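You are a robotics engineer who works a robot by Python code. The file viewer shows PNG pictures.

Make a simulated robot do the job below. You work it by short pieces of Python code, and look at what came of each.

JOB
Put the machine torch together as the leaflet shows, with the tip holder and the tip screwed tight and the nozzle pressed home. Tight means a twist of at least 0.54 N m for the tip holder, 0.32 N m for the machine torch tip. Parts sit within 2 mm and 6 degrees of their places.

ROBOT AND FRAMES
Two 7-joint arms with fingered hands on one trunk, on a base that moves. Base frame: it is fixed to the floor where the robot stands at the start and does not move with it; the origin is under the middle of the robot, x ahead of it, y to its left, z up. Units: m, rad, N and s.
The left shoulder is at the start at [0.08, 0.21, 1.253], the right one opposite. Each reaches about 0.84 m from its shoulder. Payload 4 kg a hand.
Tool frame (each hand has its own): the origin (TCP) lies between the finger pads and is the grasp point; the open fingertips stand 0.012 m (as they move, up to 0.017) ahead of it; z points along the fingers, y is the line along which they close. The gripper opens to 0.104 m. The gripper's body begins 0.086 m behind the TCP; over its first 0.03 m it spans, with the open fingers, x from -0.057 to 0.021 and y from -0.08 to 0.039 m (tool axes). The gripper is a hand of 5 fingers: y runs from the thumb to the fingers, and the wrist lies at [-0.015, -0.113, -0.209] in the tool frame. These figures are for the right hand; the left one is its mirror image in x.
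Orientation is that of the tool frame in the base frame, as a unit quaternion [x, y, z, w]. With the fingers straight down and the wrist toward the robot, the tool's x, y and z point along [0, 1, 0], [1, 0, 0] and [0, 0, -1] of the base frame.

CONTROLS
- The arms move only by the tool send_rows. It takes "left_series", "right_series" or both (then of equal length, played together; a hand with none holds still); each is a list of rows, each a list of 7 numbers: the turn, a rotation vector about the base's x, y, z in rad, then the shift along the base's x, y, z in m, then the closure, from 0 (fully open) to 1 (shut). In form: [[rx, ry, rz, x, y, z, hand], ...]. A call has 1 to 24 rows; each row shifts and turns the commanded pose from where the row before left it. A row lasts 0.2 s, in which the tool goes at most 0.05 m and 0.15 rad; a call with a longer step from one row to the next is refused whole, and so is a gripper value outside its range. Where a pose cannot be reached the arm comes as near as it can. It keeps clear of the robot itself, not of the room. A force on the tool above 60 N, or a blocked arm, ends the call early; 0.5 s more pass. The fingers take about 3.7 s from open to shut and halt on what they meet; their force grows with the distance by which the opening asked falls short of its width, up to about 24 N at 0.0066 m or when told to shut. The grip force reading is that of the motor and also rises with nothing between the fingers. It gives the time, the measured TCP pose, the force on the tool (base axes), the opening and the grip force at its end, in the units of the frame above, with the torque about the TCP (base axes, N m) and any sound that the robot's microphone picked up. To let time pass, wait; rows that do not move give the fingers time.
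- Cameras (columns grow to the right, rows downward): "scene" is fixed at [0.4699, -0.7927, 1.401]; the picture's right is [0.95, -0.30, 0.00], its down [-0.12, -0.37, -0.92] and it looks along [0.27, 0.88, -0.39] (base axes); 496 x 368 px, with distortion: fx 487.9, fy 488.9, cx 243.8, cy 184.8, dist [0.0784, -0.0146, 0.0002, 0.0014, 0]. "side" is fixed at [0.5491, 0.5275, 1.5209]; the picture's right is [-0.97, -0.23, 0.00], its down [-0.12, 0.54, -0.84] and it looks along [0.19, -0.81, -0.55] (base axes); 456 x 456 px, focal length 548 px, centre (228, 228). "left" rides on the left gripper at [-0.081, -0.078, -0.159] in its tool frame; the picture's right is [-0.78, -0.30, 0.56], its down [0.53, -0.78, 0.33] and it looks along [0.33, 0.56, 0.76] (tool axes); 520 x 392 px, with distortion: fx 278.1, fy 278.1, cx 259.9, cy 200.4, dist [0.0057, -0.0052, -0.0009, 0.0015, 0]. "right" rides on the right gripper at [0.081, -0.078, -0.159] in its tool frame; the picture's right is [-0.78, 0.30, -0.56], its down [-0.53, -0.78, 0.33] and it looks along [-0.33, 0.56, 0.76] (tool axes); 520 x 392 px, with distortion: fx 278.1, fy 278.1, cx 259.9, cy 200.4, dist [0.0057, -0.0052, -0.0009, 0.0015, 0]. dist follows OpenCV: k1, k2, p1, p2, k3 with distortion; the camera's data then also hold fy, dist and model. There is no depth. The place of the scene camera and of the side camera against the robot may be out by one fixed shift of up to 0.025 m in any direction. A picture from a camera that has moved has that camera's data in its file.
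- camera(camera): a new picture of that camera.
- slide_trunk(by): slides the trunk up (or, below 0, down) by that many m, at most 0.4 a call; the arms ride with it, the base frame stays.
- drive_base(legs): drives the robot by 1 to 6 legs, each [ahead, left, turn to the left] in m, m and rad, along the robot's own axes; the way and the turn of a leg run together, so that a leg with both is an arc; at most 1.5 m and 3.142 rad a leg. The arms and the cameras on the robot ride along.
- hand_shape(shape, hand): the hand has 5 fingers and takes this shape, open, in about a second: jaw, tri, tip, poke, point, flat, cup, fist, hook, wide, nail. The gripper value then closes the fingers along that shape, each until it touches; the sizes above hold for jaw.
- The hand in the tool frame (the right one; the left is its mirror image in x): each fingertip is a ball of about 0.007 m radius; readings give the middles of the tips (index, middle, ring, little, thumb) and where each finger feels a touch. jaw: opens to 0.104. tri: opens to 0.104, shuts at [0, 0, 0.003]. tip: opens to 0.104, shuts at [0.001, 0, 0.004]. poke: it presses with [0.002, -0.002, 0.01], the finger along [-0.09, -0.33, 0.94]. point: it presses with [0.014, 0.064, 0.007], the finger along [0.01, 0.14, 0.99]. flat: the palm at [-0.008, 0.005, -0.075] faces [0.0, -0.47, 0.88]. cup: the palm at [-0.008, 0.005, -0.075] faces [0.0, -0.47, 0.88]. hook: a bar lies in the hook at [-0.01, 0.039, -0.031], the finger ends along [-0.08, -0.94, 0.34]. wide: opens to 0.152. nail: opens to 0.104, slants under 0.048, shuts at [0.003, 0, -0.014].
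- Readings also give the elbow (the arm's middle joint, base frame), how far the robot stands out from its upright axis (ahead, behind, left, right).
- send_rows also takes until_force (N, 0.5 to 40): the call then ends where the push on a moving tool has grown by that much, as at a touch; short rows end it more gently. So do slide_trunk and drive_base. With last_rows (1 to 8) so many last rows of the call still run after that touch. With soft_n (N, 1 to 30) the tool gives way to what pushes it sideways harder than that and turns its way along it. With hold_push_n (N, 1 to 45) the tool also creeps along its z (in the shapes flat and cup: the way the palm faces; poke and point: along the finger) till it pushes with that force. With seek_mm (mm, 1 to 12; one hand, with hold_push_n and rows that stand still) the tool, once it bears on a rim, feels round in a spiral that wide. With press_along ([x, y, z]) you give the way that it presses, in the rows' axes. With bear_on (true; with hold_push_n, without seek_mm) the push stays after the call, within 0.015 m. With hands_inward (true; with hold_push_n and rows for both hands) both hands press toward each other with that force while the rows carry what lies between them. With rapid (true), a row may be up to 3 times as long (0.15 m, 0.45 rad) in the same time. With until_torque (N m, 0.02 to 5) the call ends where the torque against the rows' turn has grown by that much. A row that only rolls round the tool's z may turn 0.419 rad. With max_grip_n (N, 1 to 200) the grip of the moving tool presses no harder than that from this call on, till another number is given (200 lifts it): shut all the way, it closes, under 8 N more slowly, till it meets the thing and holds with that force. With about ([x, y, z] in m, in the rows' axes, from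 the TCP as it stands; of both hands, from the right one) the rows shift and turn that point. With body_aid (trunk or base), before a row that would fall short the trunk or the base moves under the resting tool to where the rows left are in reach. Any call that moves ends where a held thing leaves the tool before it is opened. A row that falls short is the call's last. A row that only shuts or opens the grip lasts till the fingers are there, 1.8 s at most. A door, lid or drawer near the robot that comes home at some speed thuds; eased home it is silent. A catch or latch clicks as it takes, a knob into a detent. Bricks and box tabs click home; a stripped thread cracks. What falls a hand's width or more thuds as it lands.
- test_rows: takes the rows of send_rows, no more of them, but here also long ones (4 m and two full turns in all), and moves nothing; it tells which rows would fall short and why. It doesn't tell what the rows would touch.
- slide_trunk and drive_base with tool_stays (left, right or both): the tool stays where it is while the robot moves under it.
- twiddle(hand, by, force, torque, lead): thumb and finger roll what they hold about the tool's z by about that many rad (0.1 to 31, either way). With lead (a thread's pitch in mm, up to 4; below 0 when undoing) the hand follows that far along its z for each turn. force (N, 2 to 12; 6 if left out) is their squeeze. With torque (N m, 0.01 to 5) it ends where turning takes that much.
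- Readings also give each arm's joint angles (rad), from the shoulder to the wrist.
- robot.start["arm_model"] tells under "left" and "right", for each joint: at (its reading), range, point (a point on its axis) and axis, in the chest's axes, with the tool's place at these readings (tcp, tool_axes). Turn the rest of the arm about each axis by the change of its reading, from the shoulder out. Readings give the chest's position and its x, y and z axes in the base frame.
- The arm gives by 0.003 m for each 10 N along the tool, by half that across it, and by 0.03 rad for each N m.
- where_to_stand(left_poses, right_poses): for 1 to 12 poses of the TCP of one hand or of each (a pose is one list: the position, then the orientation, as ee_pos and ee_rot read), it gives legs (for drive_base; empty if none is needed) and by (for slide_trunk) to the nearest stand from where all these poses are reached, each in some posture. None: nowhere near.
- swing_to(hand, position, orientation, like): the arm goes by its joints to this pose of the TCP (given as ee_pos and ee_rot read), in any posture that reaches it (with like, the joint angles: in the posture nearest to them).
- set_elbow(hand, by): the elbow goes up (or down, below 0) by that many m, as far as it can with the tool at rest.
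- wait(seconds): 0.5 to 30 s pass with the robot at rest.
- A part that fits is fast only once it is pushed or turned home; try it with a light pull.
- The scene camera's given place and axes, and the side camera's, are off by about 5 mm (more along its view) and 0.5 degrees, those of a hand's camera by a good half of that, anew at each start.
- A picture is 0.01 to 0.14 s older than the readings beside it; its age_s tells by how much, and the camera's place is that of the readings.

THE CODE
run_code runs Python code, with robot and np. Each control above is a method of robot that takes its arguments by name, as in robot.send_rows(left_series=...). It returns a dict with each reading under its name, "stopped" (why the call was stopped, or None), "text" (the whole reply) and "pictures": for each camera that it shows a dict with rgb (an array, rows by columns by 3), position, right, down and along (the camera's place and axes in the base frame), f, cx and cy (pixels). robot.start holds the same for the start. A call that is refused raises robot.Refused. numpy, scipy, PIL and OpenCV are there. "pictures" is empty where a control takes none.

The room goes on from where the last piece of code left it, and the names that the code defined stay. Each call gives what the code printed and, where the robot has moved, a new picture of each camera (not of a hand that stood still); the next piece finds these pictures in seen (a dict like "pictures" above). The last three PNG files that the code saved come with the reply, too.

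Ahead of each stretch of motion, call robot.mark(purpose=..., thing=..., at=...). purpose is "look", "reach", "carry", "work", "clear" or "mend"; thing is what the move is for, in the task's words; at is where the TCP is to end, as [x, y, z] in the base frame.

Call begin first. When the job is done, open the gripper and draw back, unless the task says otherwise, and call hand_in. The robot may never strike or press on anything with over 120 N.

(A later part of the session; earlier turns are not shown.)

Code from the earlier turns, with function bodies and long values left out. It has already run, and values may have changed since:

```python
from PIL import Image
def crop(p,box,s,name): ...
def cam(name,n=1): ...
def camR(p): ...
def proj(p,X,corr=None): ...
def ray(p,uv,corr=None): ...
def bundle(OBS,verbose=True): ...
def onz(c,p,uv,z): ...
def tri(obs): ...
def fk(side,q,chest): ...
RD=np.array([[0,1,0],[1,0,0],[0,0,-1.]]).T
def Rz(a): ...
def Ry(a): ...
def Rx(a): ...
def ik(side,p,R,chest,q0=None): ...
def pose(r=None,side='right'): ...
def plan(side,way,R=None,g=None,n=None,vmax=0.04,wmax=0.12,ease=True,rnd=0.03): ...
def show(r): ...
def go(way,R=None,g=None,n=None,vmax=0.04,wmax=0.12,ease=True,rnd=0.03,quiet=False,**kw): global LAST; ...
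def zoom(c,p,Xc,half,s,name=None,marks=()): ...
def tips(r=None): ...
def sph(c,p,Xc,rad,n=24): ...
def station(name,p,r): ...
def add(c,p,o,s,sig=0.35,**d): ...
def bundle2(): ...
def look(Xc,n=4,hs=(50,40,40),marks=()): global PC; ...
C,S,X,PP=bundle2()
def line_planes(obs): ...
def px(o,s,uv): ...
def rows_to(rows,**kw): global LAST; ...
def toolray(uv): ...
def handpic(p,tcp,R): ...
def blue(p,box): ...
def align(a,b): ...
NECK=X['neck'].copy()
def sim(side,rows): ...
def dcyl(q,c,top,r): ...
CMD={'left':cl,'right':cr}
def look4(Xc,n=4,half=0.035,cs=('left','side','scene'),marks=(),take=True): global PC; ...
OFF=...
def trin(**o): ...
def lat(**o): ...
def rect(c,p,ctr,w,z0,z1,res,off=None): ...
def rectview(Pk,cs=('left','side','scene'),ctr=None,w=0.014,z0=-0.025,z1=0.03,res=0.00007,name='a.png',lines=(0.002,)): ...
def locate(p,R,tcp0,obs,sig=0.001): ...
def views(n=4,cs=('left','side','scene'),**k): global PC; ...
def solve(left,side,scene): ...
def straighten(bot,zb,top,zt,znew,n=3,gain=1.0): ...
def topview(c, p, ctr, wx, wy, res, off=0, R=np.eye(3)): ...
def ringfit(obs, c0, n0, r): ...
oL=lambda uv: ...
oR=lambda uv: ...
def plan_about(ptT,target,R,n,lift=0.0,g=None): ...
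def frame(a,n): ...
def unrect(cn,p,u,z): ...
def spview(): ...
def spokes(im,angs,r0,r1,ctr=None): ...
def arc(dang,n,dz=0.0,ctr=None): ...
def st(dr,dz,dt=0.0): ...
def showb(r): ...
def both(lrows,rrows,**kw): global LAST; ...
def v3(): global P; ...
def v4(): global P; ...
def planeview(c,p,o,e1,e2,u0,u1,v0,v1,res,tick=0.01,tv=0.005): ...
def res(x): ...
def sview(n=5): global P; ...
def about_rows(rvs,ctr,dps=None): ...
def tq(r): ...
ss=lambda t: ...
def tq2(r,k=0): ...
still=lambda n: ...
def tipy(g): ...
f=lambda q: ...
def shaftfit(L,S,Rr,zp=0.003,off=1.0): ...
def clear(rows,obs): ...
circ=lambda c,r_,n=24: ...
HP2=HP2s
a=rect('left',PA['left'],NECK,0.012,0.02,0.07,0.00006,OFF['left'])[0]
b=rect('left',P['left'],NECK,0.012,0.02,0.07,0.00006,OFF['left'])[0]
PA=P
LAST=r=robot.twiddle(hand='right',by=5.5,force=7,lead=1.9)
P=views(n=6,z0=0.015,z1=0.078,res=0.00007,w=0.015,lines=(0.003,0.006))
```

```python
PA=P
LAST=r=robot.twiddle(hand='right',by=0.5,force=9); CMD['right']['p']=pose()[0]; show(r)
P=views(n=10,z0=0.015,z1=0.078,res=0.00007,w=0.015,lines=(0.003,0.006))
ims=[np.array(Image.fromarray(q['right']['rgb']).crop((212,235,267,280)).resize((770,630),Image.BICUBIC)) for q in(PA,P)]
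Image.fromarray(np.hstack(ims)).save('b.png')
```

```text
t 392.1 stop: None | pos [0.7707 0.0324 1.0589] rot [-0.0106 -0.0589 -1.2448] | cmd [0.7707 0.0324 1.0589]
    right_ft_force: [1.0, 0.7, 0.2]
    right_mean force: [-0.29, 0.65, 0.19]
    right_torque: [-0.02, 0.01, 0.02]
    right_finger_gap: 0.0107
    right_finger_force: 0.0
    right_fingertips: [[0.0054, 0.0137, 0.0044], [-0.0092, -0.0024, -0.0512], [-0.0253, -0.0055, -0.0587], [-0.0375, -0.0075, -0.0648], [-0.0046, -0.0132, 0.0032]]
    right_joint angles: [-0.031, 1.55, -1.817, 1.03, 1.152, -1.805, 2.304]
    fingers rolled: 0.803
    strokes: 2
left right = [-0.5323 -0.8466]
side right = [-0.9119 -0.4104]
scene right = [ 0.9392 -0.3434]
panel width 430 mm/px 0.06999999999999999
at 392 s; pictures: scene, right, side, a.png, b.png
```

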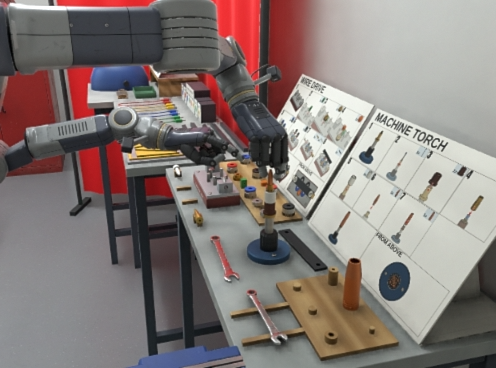

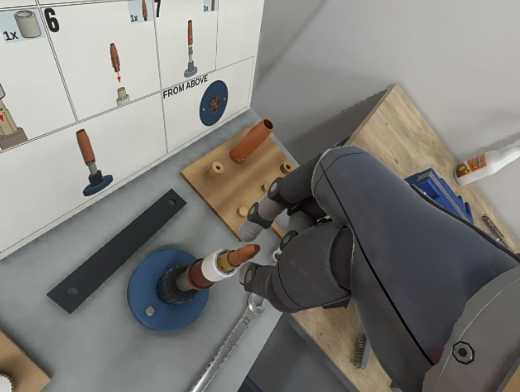

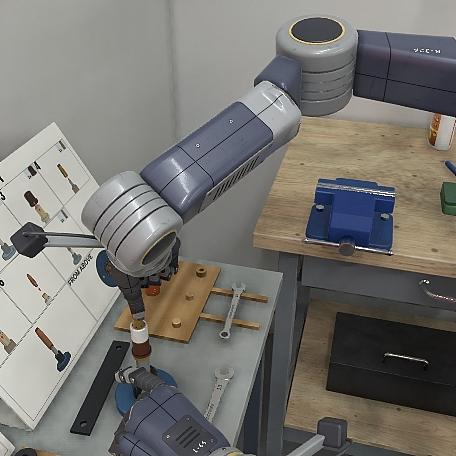

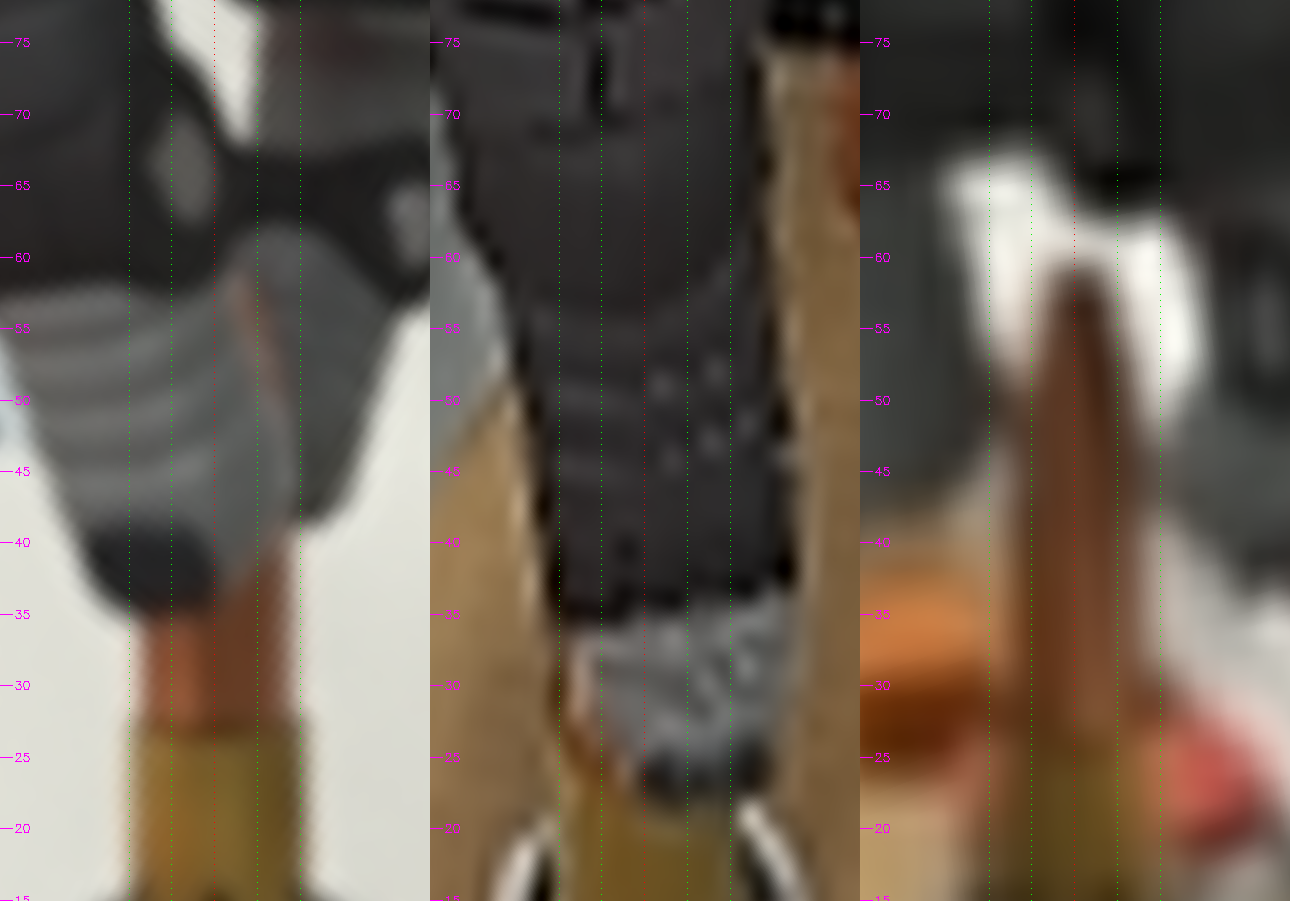

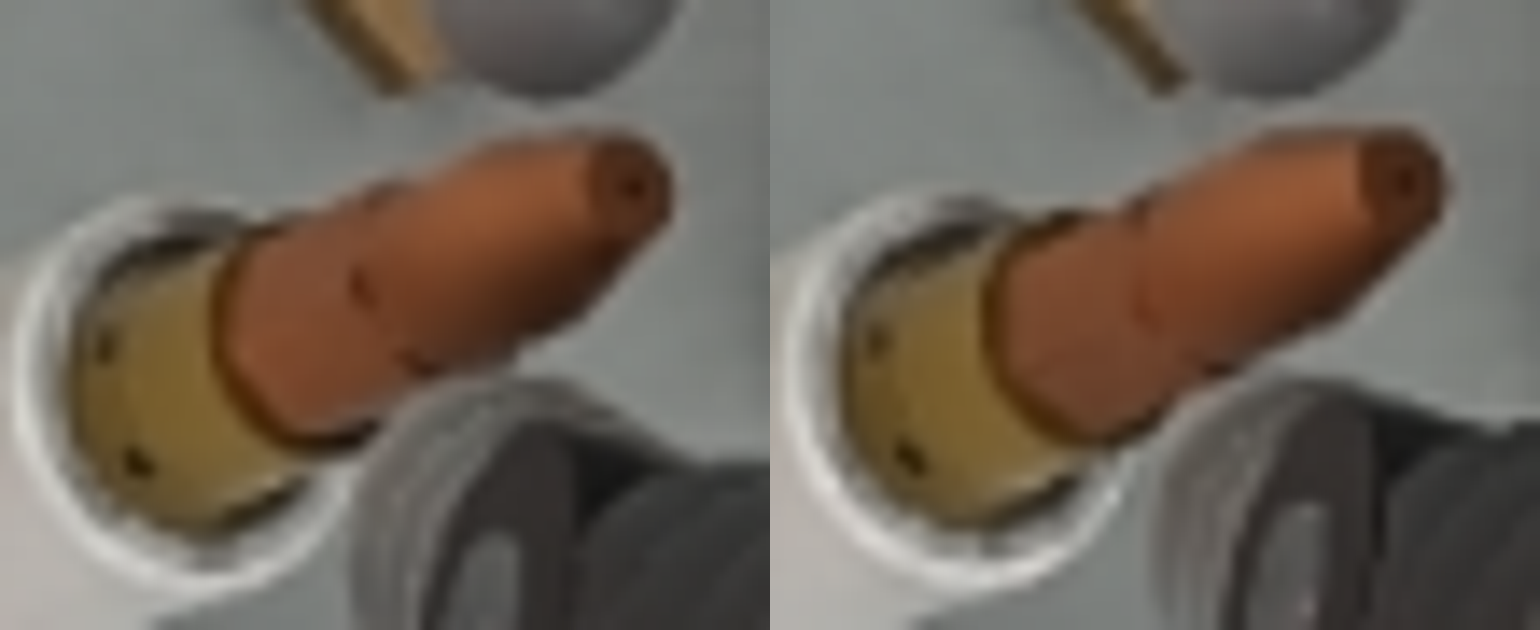

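```python
PA=P
LAST=r=robot.twiddle(hand='right',by=1.5,force=9,lead=1.3); CMD['right']['p']=pose()[0]; show(r)
P=views(n=10,z0=0.015,z1=0.078,res=0.00007,w=0.015,lines=(0.003,0.006))
ims=[np.array(Image.fromarray(q['right']['rgb']).crop((212,235,267,280)).resize((770,630),Image.BICUBIC)) for q in(PA,P)]
Image.fromarray(np.hstack(ims)).save('b.png')
```

```text
t 401.5 stop: None | pos [0.7708 0.0324 1.0589] rot [-0.0106 -0.0589 -1.2448] | cmd [0.7708 0.0324 1.0589]
    right_ft_force: [-0.4, 0.5, 0.1]
    right_mean force: [-0.77, 0.72, 0.0]
    right_torque: [0.02, 0.02, -0.03]
    right_finger_gap: 0.009
    right_finger_force: 0.1
    right_fingertips: [[0.005, 0.0136, 0.0037], [-0.0081, -0.0027, -0.0498], [-0.0253, -0.0055, -0.0587], [-0.0357, -0.0065, -0.0655], [-0.0048, -0.0125, 0.0049]]
    right_joint angles: [-0.031, 1.55, -1.817, 1.03, 1.152, -1.805, 2.304]
    fingers rolled: 1.902
    strokes: 3
left right = [-0.5323 -0.8466]
side right = [-0.9119 -0.4104]
scene right = [ 0.9392 -0.3434]
panel width 430 mm/px 0.06999999999999999
at 401 s; pictures: scene, side, a.png, b.png
```

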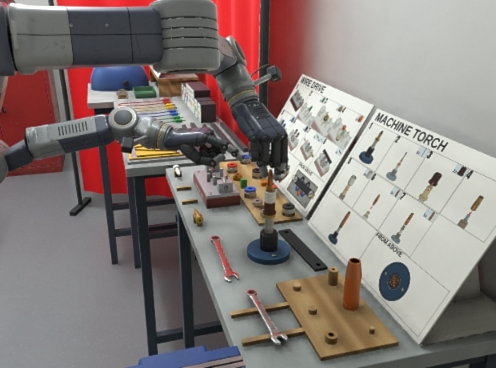

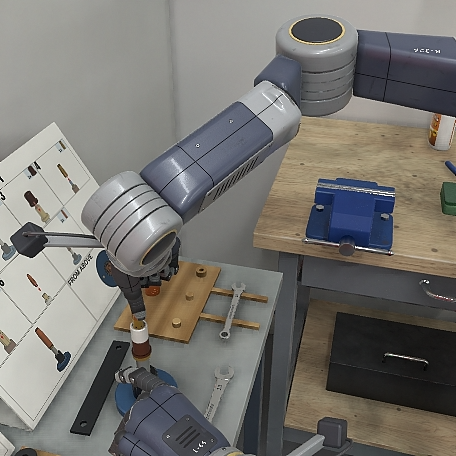

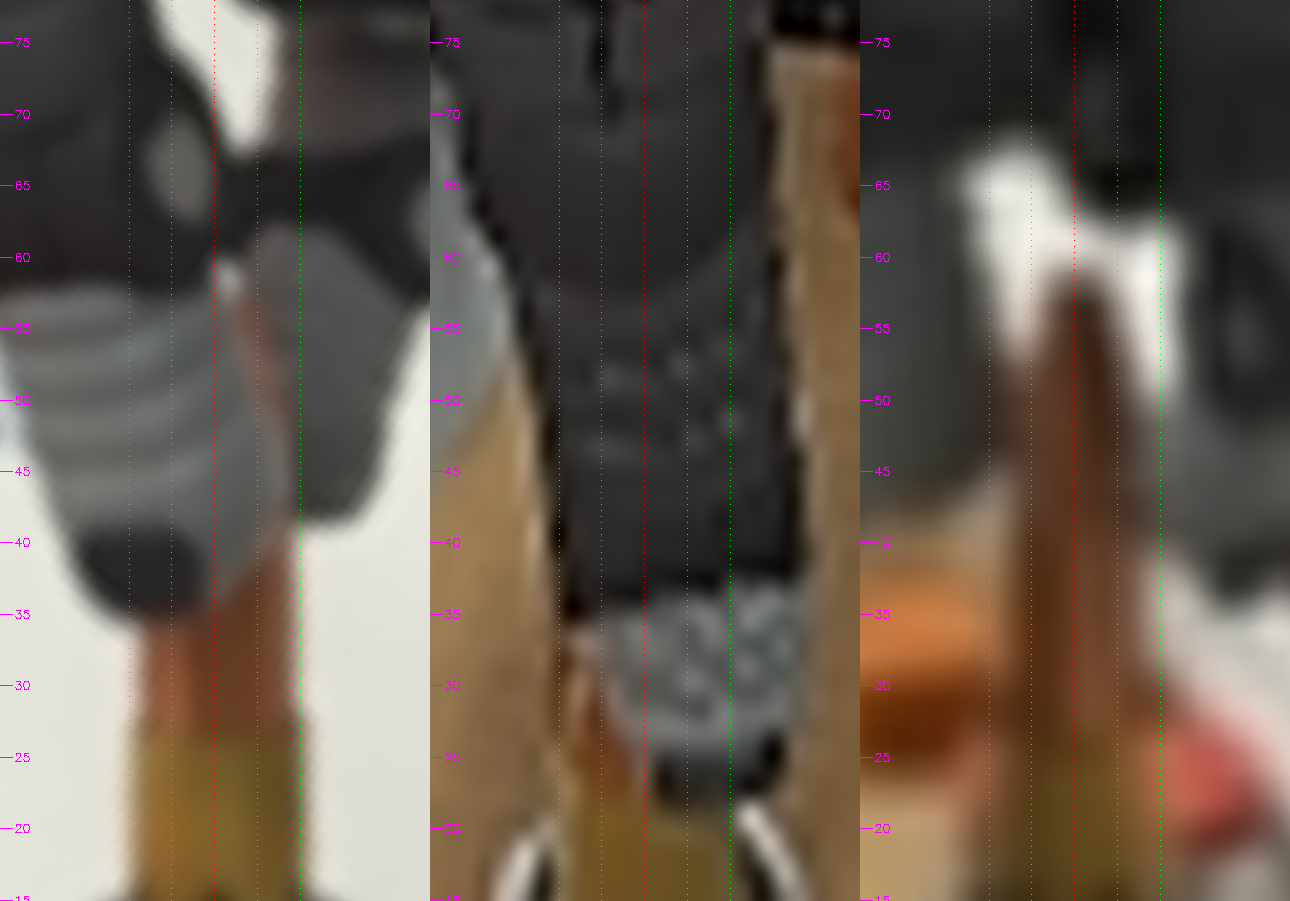

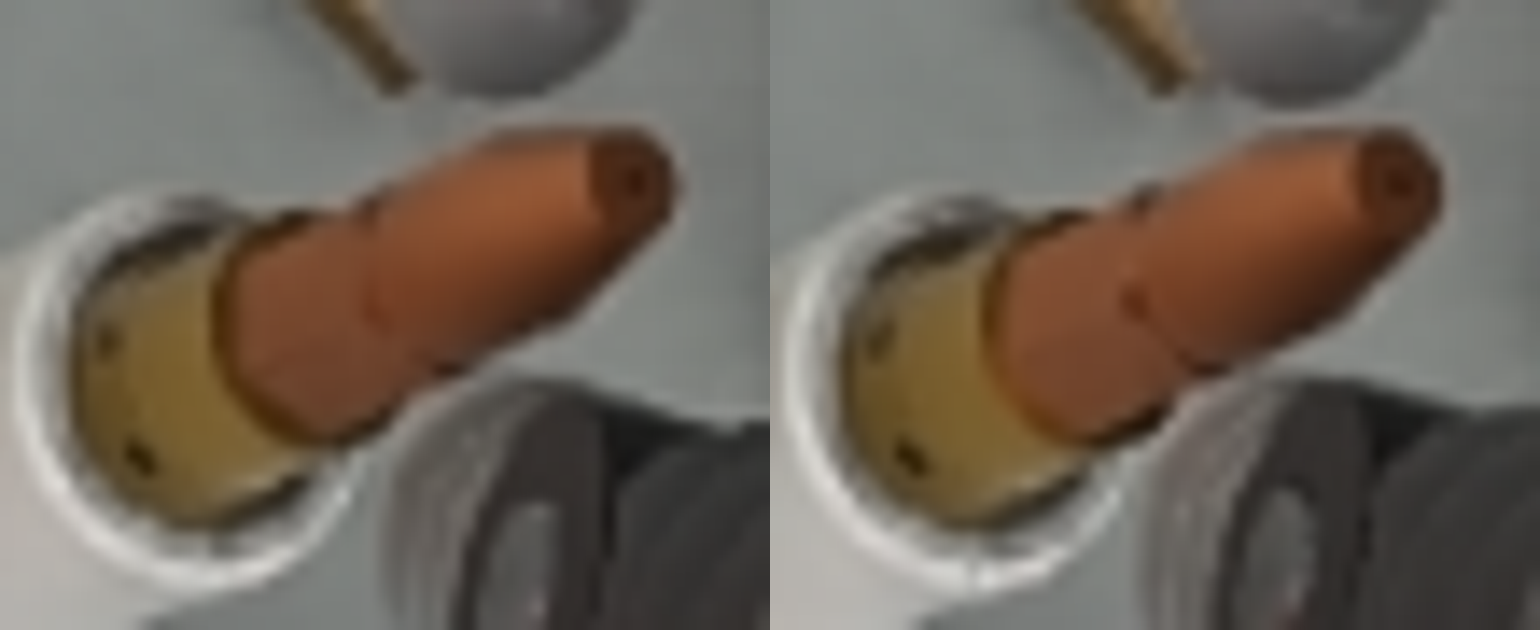

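```python
PA=P
LAST=r=robot.twiddle(hand='right',by=0.35,force=9); CMD['right']['p']=pose()[0]; show(r)
P=views(n=10,z0=0.015,z1=0.078,res=0.00007,w=0.015,lines=(0.003,0.006))
ims=[np.array(Image.fromarray(q['right']['rgb']).crop((212,235,267,280)).resize((770,630),Image.BICUBIC)) for q in(PA,P)]
Image.fromarray(np.hstack(ims)).save('b.png')
```

```text
t 406.8 stop: None | pos [0.7708 0.0324 1.0589] rot [-0.0106 -0.0589 -1.2448] | cmd [0.7708 0.0324 1.0589]
    right_ft_force: [-0.1, 0.4, 0.1]
    right_mean force: [-0.93, 0.99, 0.14]
    right_torque: [0.0, 0.0, -0.03]
    right_finger_gap: 0.0106
    right_finger_force: 0.0
    right_fingertips: [[0.0034, 0.0136, 0.0039], [-0.0084, -0.0026, -0.0522], [-0.0251, -0.007, -0.0589], [-0.0368, -0.0059, -0.0657], [-0.0035, -0.0145, 0.0033]]
    right_joint angles: [-0.031, 1.55, -1.817, 1.03, 1.152, -1.805, 2.304]
    fingers rolled: 0.367
    strokes: 1
left right = [-0.5323 -0.8466]
side right = [-0.9119 -0.4104]
scene right = [ 0.9392 -0.3434]
panel width 430 mm/px 0.06999999999999999
at 407 s; pictures: scene, side, a.png, b.png
```

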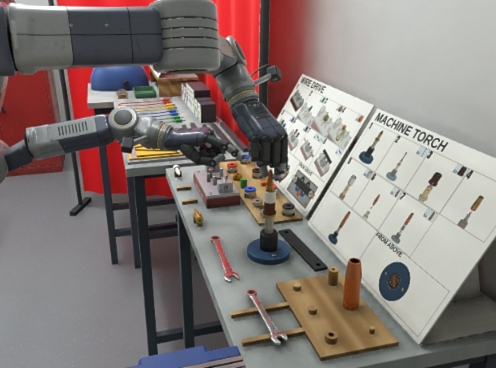

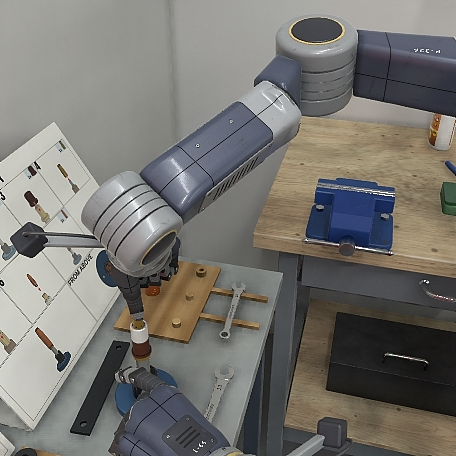

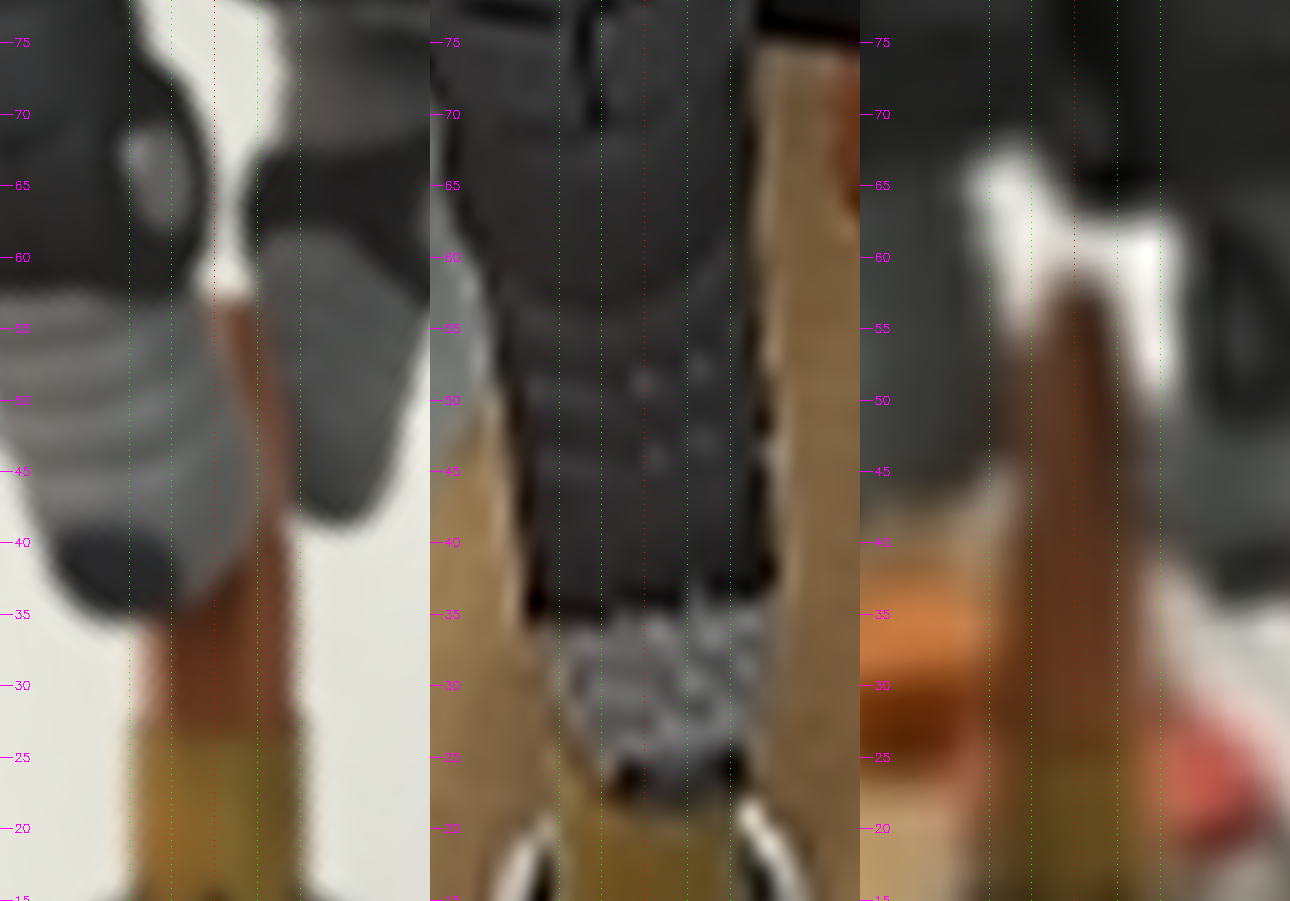

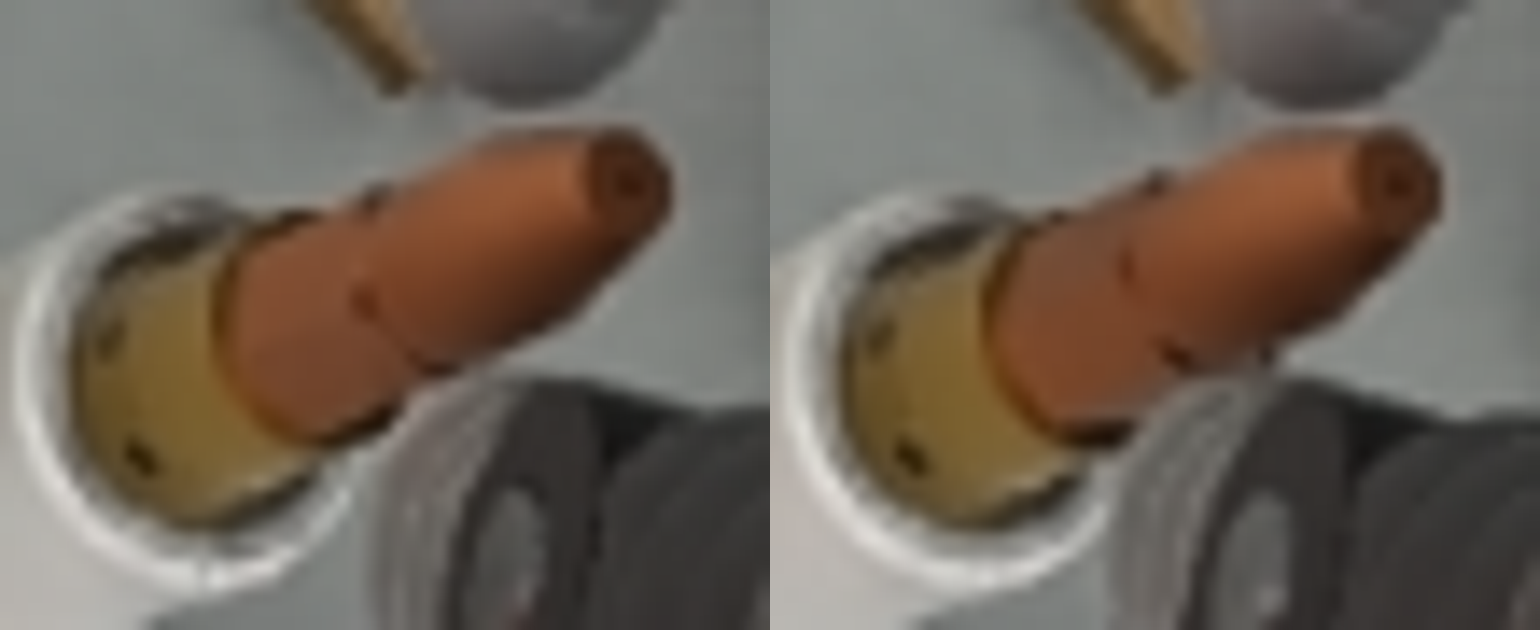

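```python
PA=P
LAST=r=robot.twiddle(hand='right',by=4.0,force=9,lead=0.8); CMD['right']['p']=pose()[0]; show(r)
P=views(n=10,z0=0.015,z1=0.078,res=0.00007,w=0.015,lines=(0.003,0.006))
ims=[np.array(Image.fromarray(q['right']['rgb']).crop((212,235,267,280)).resize((770,630),Image.BICUBIC)) for q in(PA,P)]
Image.fromarray(np.hstack(ims)).save('b.png')
```

```text
t 429.8 stop: None | pos [0.7683 0.033  1.0582] rot [ 0.0129 -0.0582 -1.7727] | cmd [0.7683 0.033  1.0582]
    right_ft_force: [-0.1, 1.6, 1.4]
    right_mean force: [-1.37, 0.09, -0.22]
    right_torque: [0.02, 0.03, -0.01]
    right_finger_gap: 0.0074
    right_finger_force: 0.1
    right_fingertips: [[0.0002, 0.0113, 0.0047], [-0.0092, -0.0038, -0.0471], [-0.0249, -0.0064, -0.0549], [-0.0363, -0.0075, -0.0619], [-0.001, -0.012, 0.0032]]
    right_touch: [-, -, -, -, [0.0019, -0.0064, 0.0026]]
    right_joint angles: [-0.168, 1.44, -1.569, 0.656, 1.089, -2.014, 2.546]
    fingers rolled: 3.997
    strokes: 4
left right = [-0.5323 -0.8466]
side right = [-0.9119 -0.4104]
scene right = [ 0.9392 -0.3434]
panel width 430 mm/px 0.06999999999999999
at 430 s; pictures: scene, right, side, a.png, b.png
```

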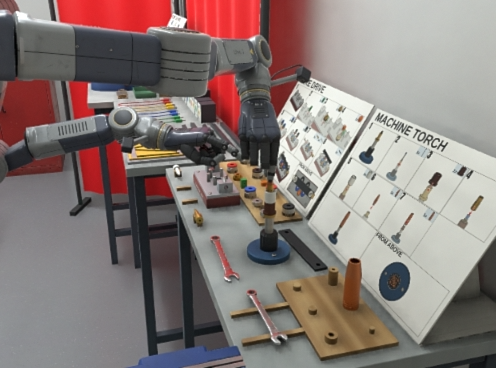

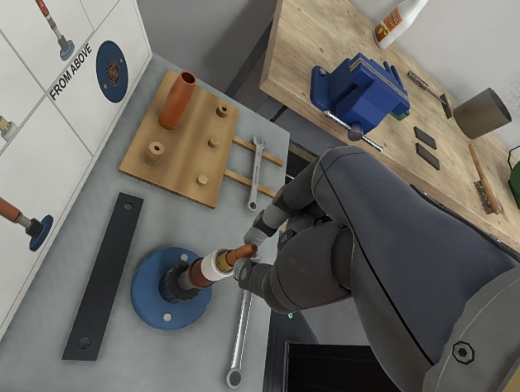

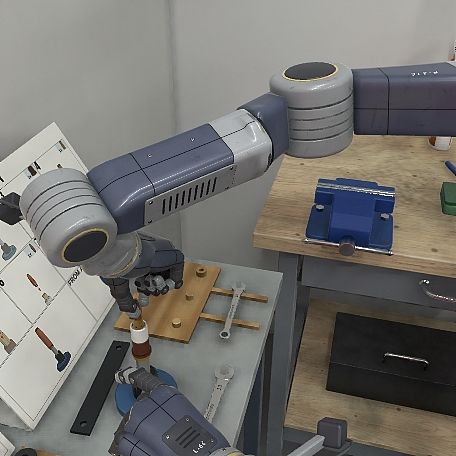

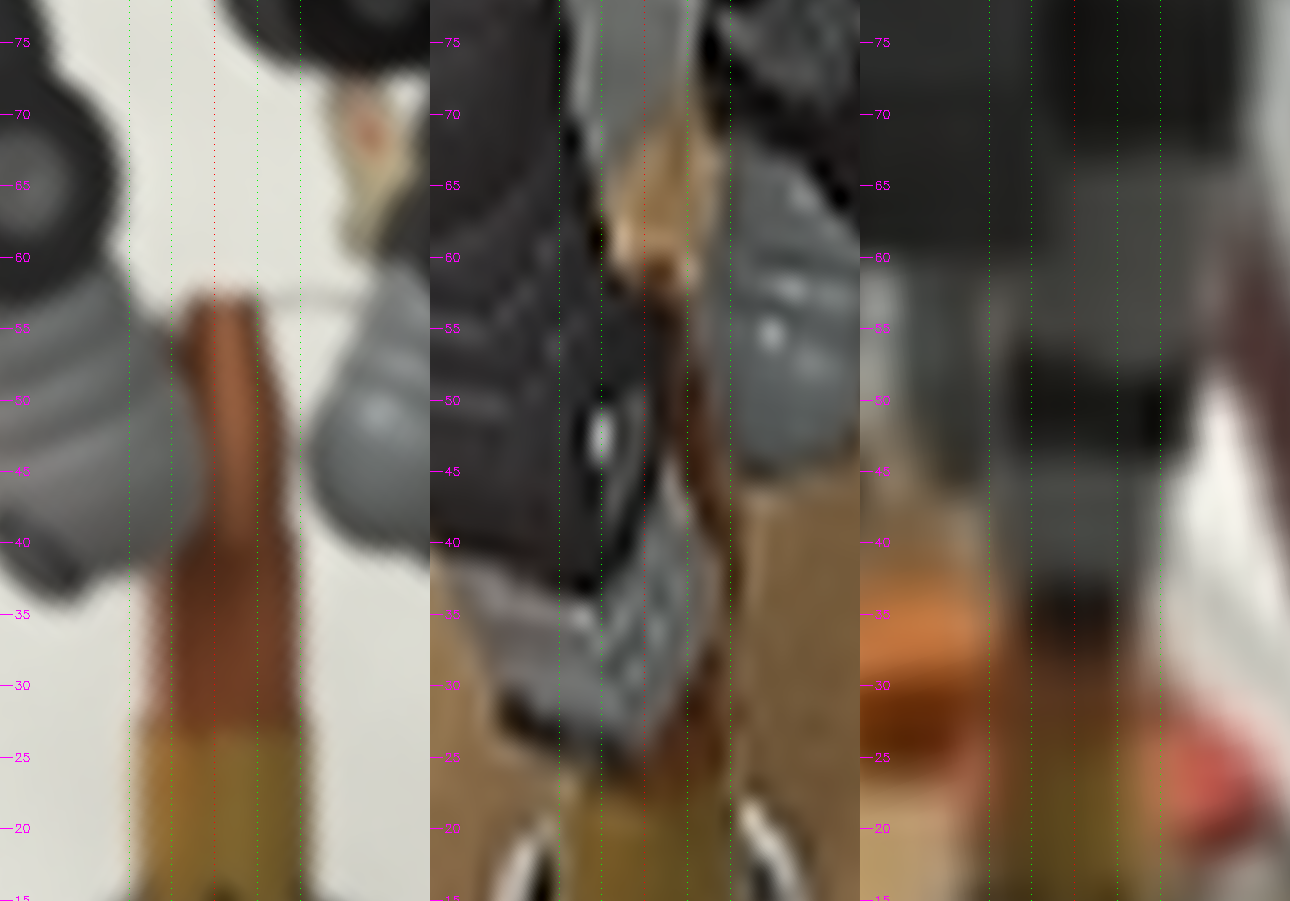

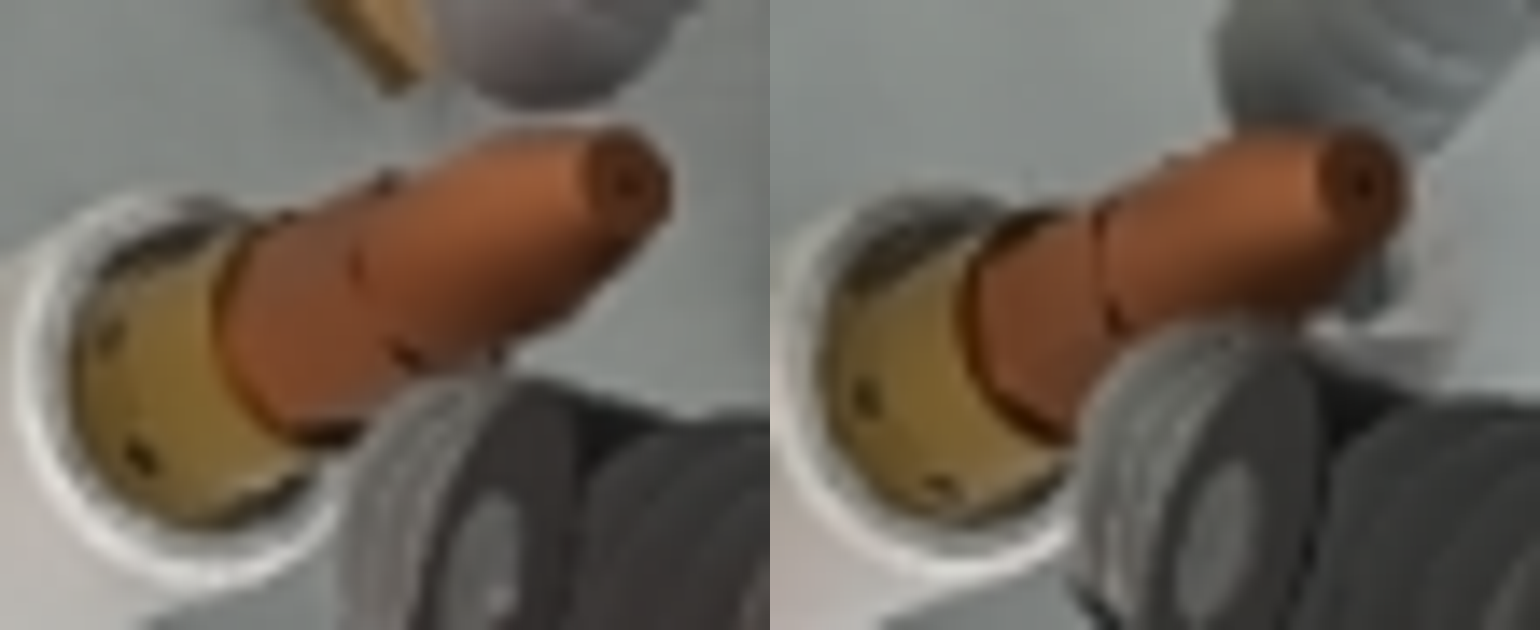

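```python
CMD['right']['p'],CMD['right']['R']=pose(); CMD['right']['g']=0.82
P['right']=handpic(P['right'],CMD['right']['p'],CMD['right']['R'])
rectview(P,cs=('right','left'),z0=0.005,z1=0.065,res=0.00007,w=0.012,lines=(0.003,0.005),name='c.png')
p0=CMD['right']['p']
robot.mark(purpose='clear',thing='machine torch tip',at=[float(v) for v in p0+[0,0,0.035]])
r=rows_to([[0,0,0,0.0005,0.0005,0,0.77],[0,0,0,0,0,0.004,0.72],[0,0,0,0,0,0.01,0.67],[0,0,0.03,0,0,0.012,0.62],[0,0,0.03,0,0,0.009,0.57]])
r=robot.hand_shape(shape='tri',hand='right'); CMD['right']['g']=0.0
Rs=Rz(0.04)@RD
pre=np.array([0.6913,-0.168,0.925])
rows,c=plan('right',[[0.73,-0.04,1.10],[0.692,-0.15,1.01],pre],Rs,0.72,n=19,rnd=0.05)
OBS=dict(torch=(NECK,1.065,0.013),noz=(X['noz'],0.978,0.0135))
HP2s=HP2; HP2=HP2+[([0.01,0.06,0.0],0.01),([0,-0.06,0.0],0.01)]; clear(rows,OBS); HP2=HP2s
print(robot.test_rows(right_series=rows)['text'][:300])
```

```text
right right = [-0.6105  0.792 ]
left right = [-0.5323 -0.8466]
panel width 344 mm/px 0.06999999999999999
t 431.8 stop: None | pos [0.7682 0.0323 1.0933] rot [ 0.0128 -0.0577 -1.7145] | cmd [0.7688 0.0335 1.0932]
    right_ft_force: [0.4, 0.1, 0.0]
    right_torque: [-0.01, 0.04, -0.02]
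    right_finger_gap: 0.0424
    right_finger_force: 0.1
    right_fingertips: [[0.0005, 0.0294, 0.0042], [-0.0092, -0.0038, -0.0471], [-0.0249, -0.0064, -0.0549], [-0.0363, -0.0075, -0.0619], [0.0009, -0.0295, 0.0035]]
    right_joint angles: [-0.138, 1.548, -1.693, 0.735, 1.239, -2.014, 2.532]
    right joints allow a turn about the tool's z of: [0.349, -4.363]
{'torch': np.float64(17.4), 'noz': np.float64(66.8)}
every row is in reach
right fingertips at the last pose, as now bent (base frame): [[0.749, -0.159, 0.922], [0.747, -0.176, 0.921], [0.685, -0.194, 0.98], [0.685, -0.206, 0.987], [0.632, -0.171, 0.923]]
at 433 s; pictures: scene, right, side, c.png
```

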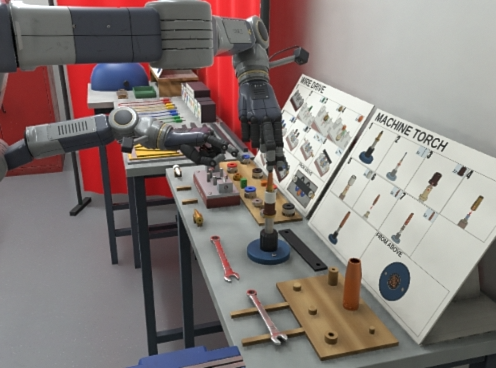

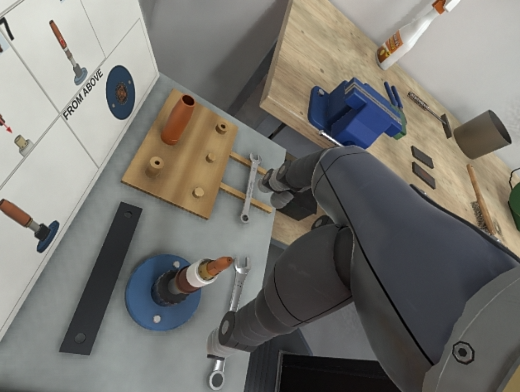

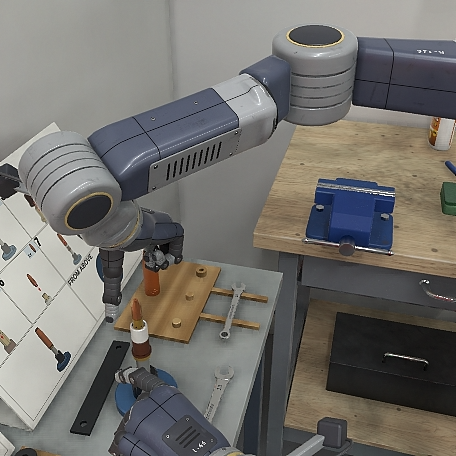

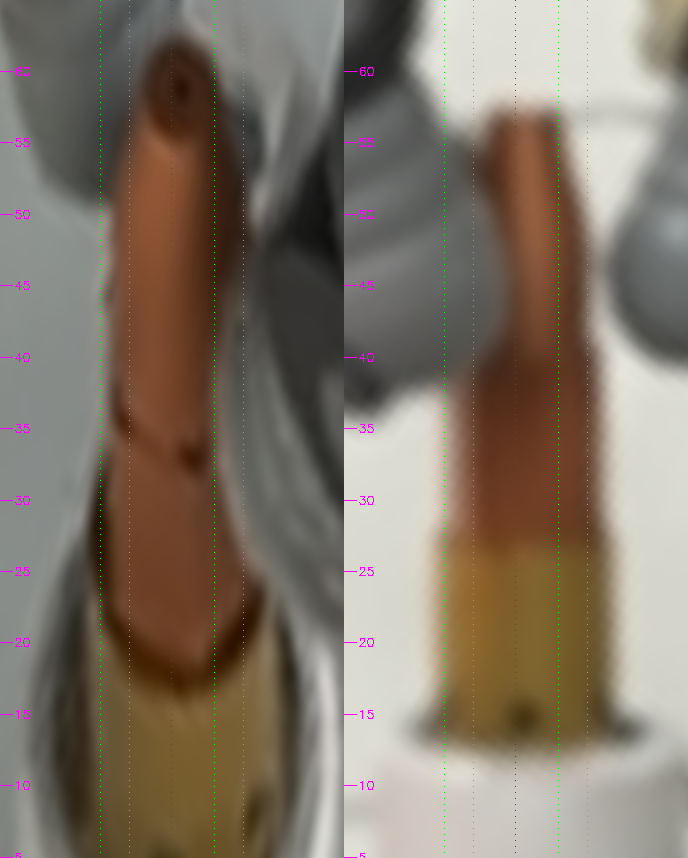

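```python
robot.mark(purpose='reach',thing='10 mm spanner',at=[0.691,-0.168,0.894])
r=rows_to(rows); print(r['right_elbow'])
P={k:cam(k,6) for k in('right','side','scene')}
P['right']=handpic(P['right'],CMD['right']['p'],CMD['right']['R'])
S0=np.array([0.6889,-0.1043,0.8905]); sd=np.array([np.sin(0.04),-np.cos(0.04),0]); stn=np.array([np.cos(0.04),np.sin(0.04),0])
OFFs=dict(OFF); OFF.clear()
ims=[planeview(c,P[c],S0,sd,stn,-0.02,0.15,-0.025,0.025,0.000125) for c in('side','scene','right')]
OFF.update(OFFs)
Image.fromarray(np.vstack(ims)).save('a.png')
crop(P['right'],(100,170,340,330),5,'b.png')
```

```text
t 437.7 stop: None | pos [ 0.6919 -0.1692  0.9248] rot [-0.0014  0.0014  0.0396] | cmd [ 0.6913 -0.168   0.925 ]
    right_ft_force: [0.0, 0.0, 0.8]
    right_torque: [-0.02, 0.01, 0.0]
    right_finger_gap: 0.0294
    right_finger_force: 0.1
    right_fingertips: [[0.0092, 0.0208, 0.0039], [-0.0085, 0.0217, 0.0041], [-0.0249, -0.0064, -0.0549], [-0.0361, -0.0077, -0.0612], [-0.0006, -0.023, 0.0024]]
    right_joint angles: [0.972, 1.524, -2.32, 1.709, 0.442, -0.56, 1.538]
    right joints allow a turn about the tool's z of: [2.618, -6.283]
[0.4371, -0.3668, 1.3299]
at 438 s; pictures: scene, right, side, a.png, b.png
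```

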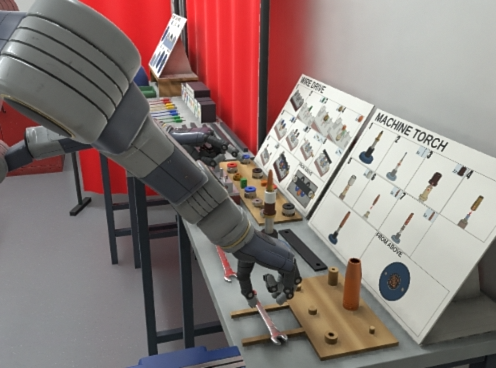

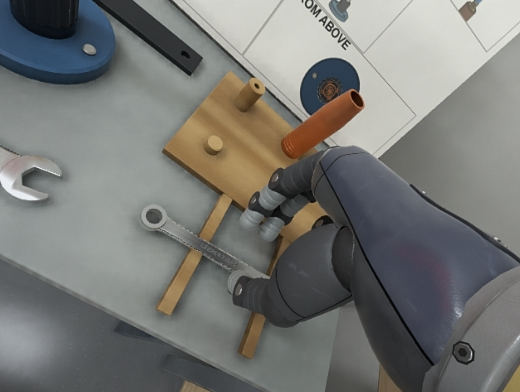

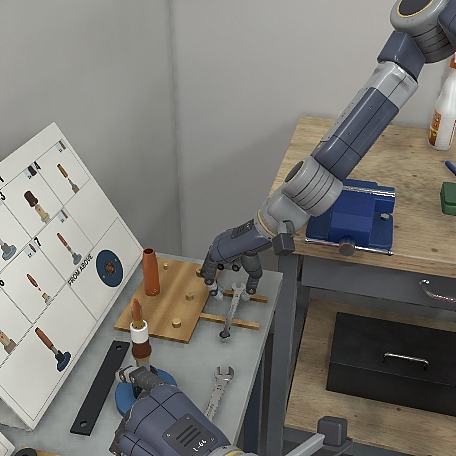

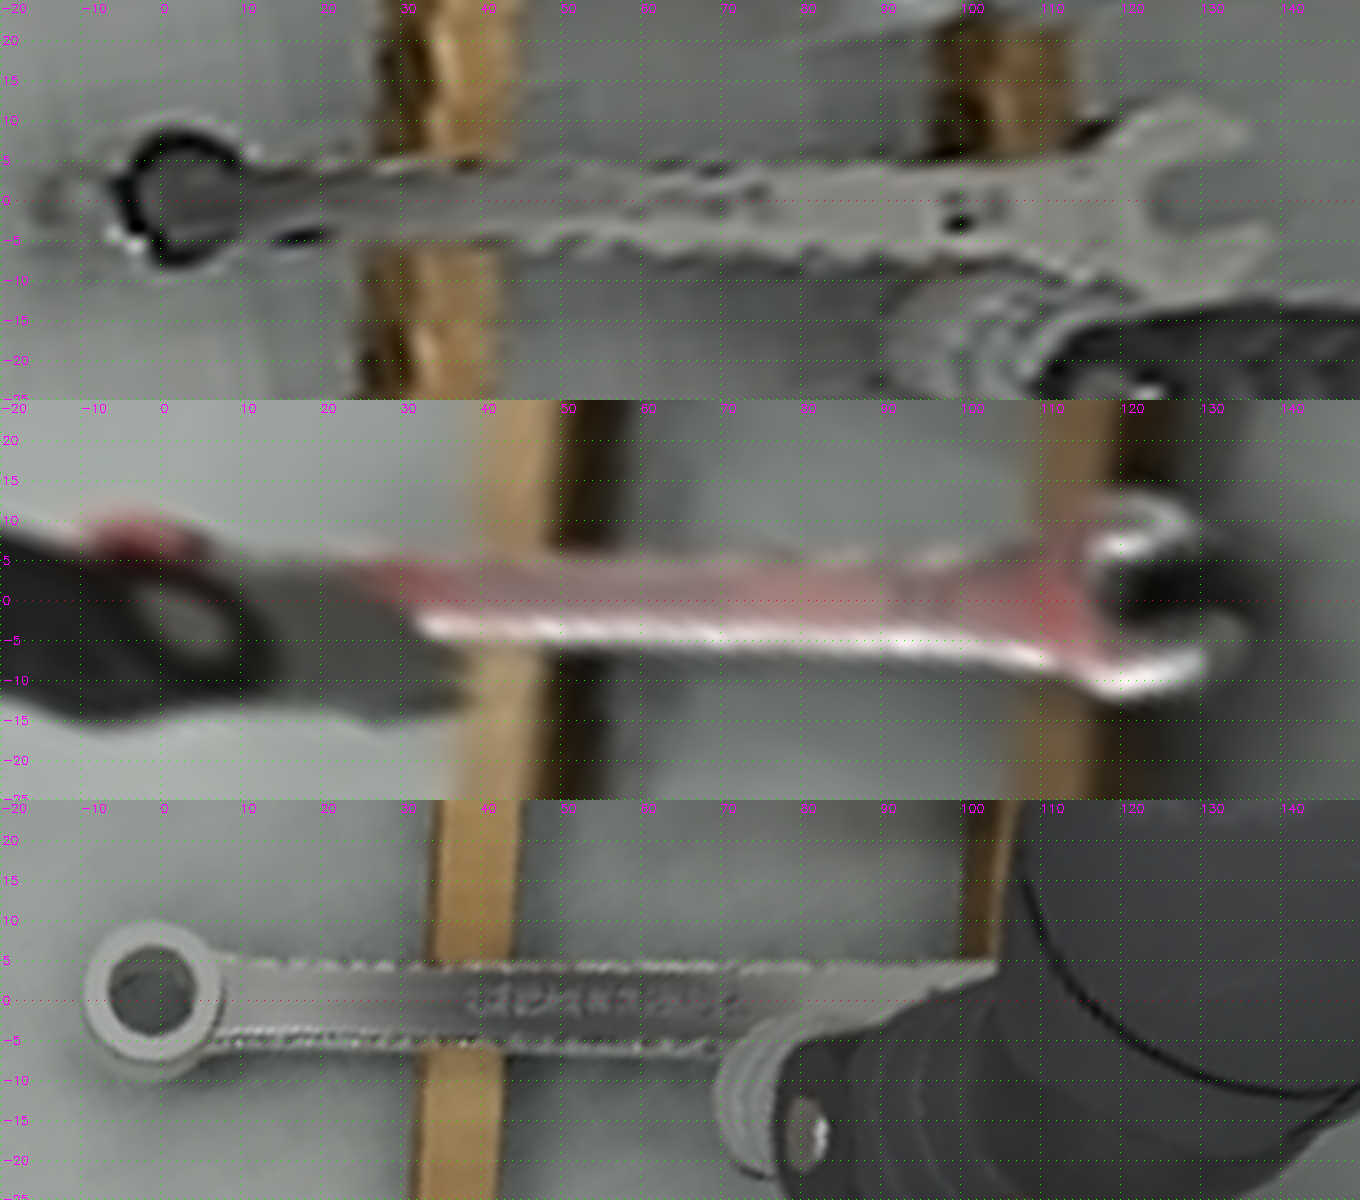

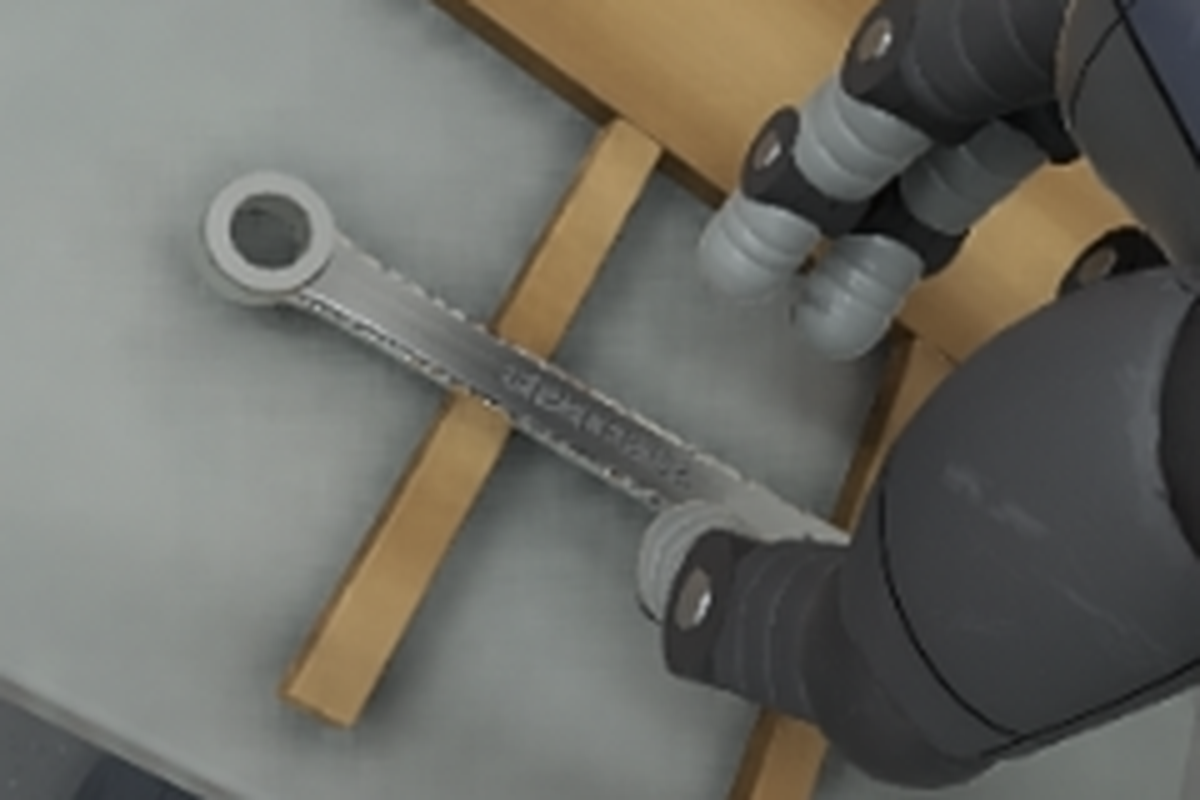

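```python
Rs=Rz(0.031)@RD
tg=pre-0.00055*stn; tg[2]=0.8940
r=go([tg],Rs,0.80,n=6)
SP10=dict(p=tg.copy(),R=Rs.copy())
def v10():
    global P
    P={k:cam(k,5) for k in('right','side','scene')}
    P['right']=handpic(P['right'],CMD['right']['p'],CMD['right']['R'])
    OFF.clear()
    ims=[planeview(c,P[c],S0+[0,0,CMD['right']['p'][2]-0.894],sd,stn,-0.02,0.15,-0.025,0.025,0.000125) for c in('side','scene','right')]
    OFF.update(OFFs)
    Image.fromarray(np.vstack(ims)).save('a.png')
v10()
```

```text
t 439.3 stop: None | pos [ 0.6905 -0.1692  0.8937] rot [-0.0014  0.0014  0.0283] | cmd [ 0.6908 -0.168   0.894 ]
    right_ft_force: [-0.4, 0.0, 0.5]
    right_torque: [-0.03, -0.01, 0.0]
    right_finger_gap: 0.0212
    right_finger_force: 0.1
    right_fingertips: [[0.0079, 0.0151, 0.0041], [-0.0095, 0.0171, 0.0035], [-0.0254, -0.0064, -0.0556], [-0.0368, -0.0088, -0.0618], [-0.0001, -0.0149, 0.0022]]
    right_joint angles: [0.979, 1.415, -2.327, 1.637, 0.365, -0.564, 1.536]
    right joints allow a turn about the tool's z of: [2.793, -6.283]
at 439 s; pictures: scene, right, side, a.png
```

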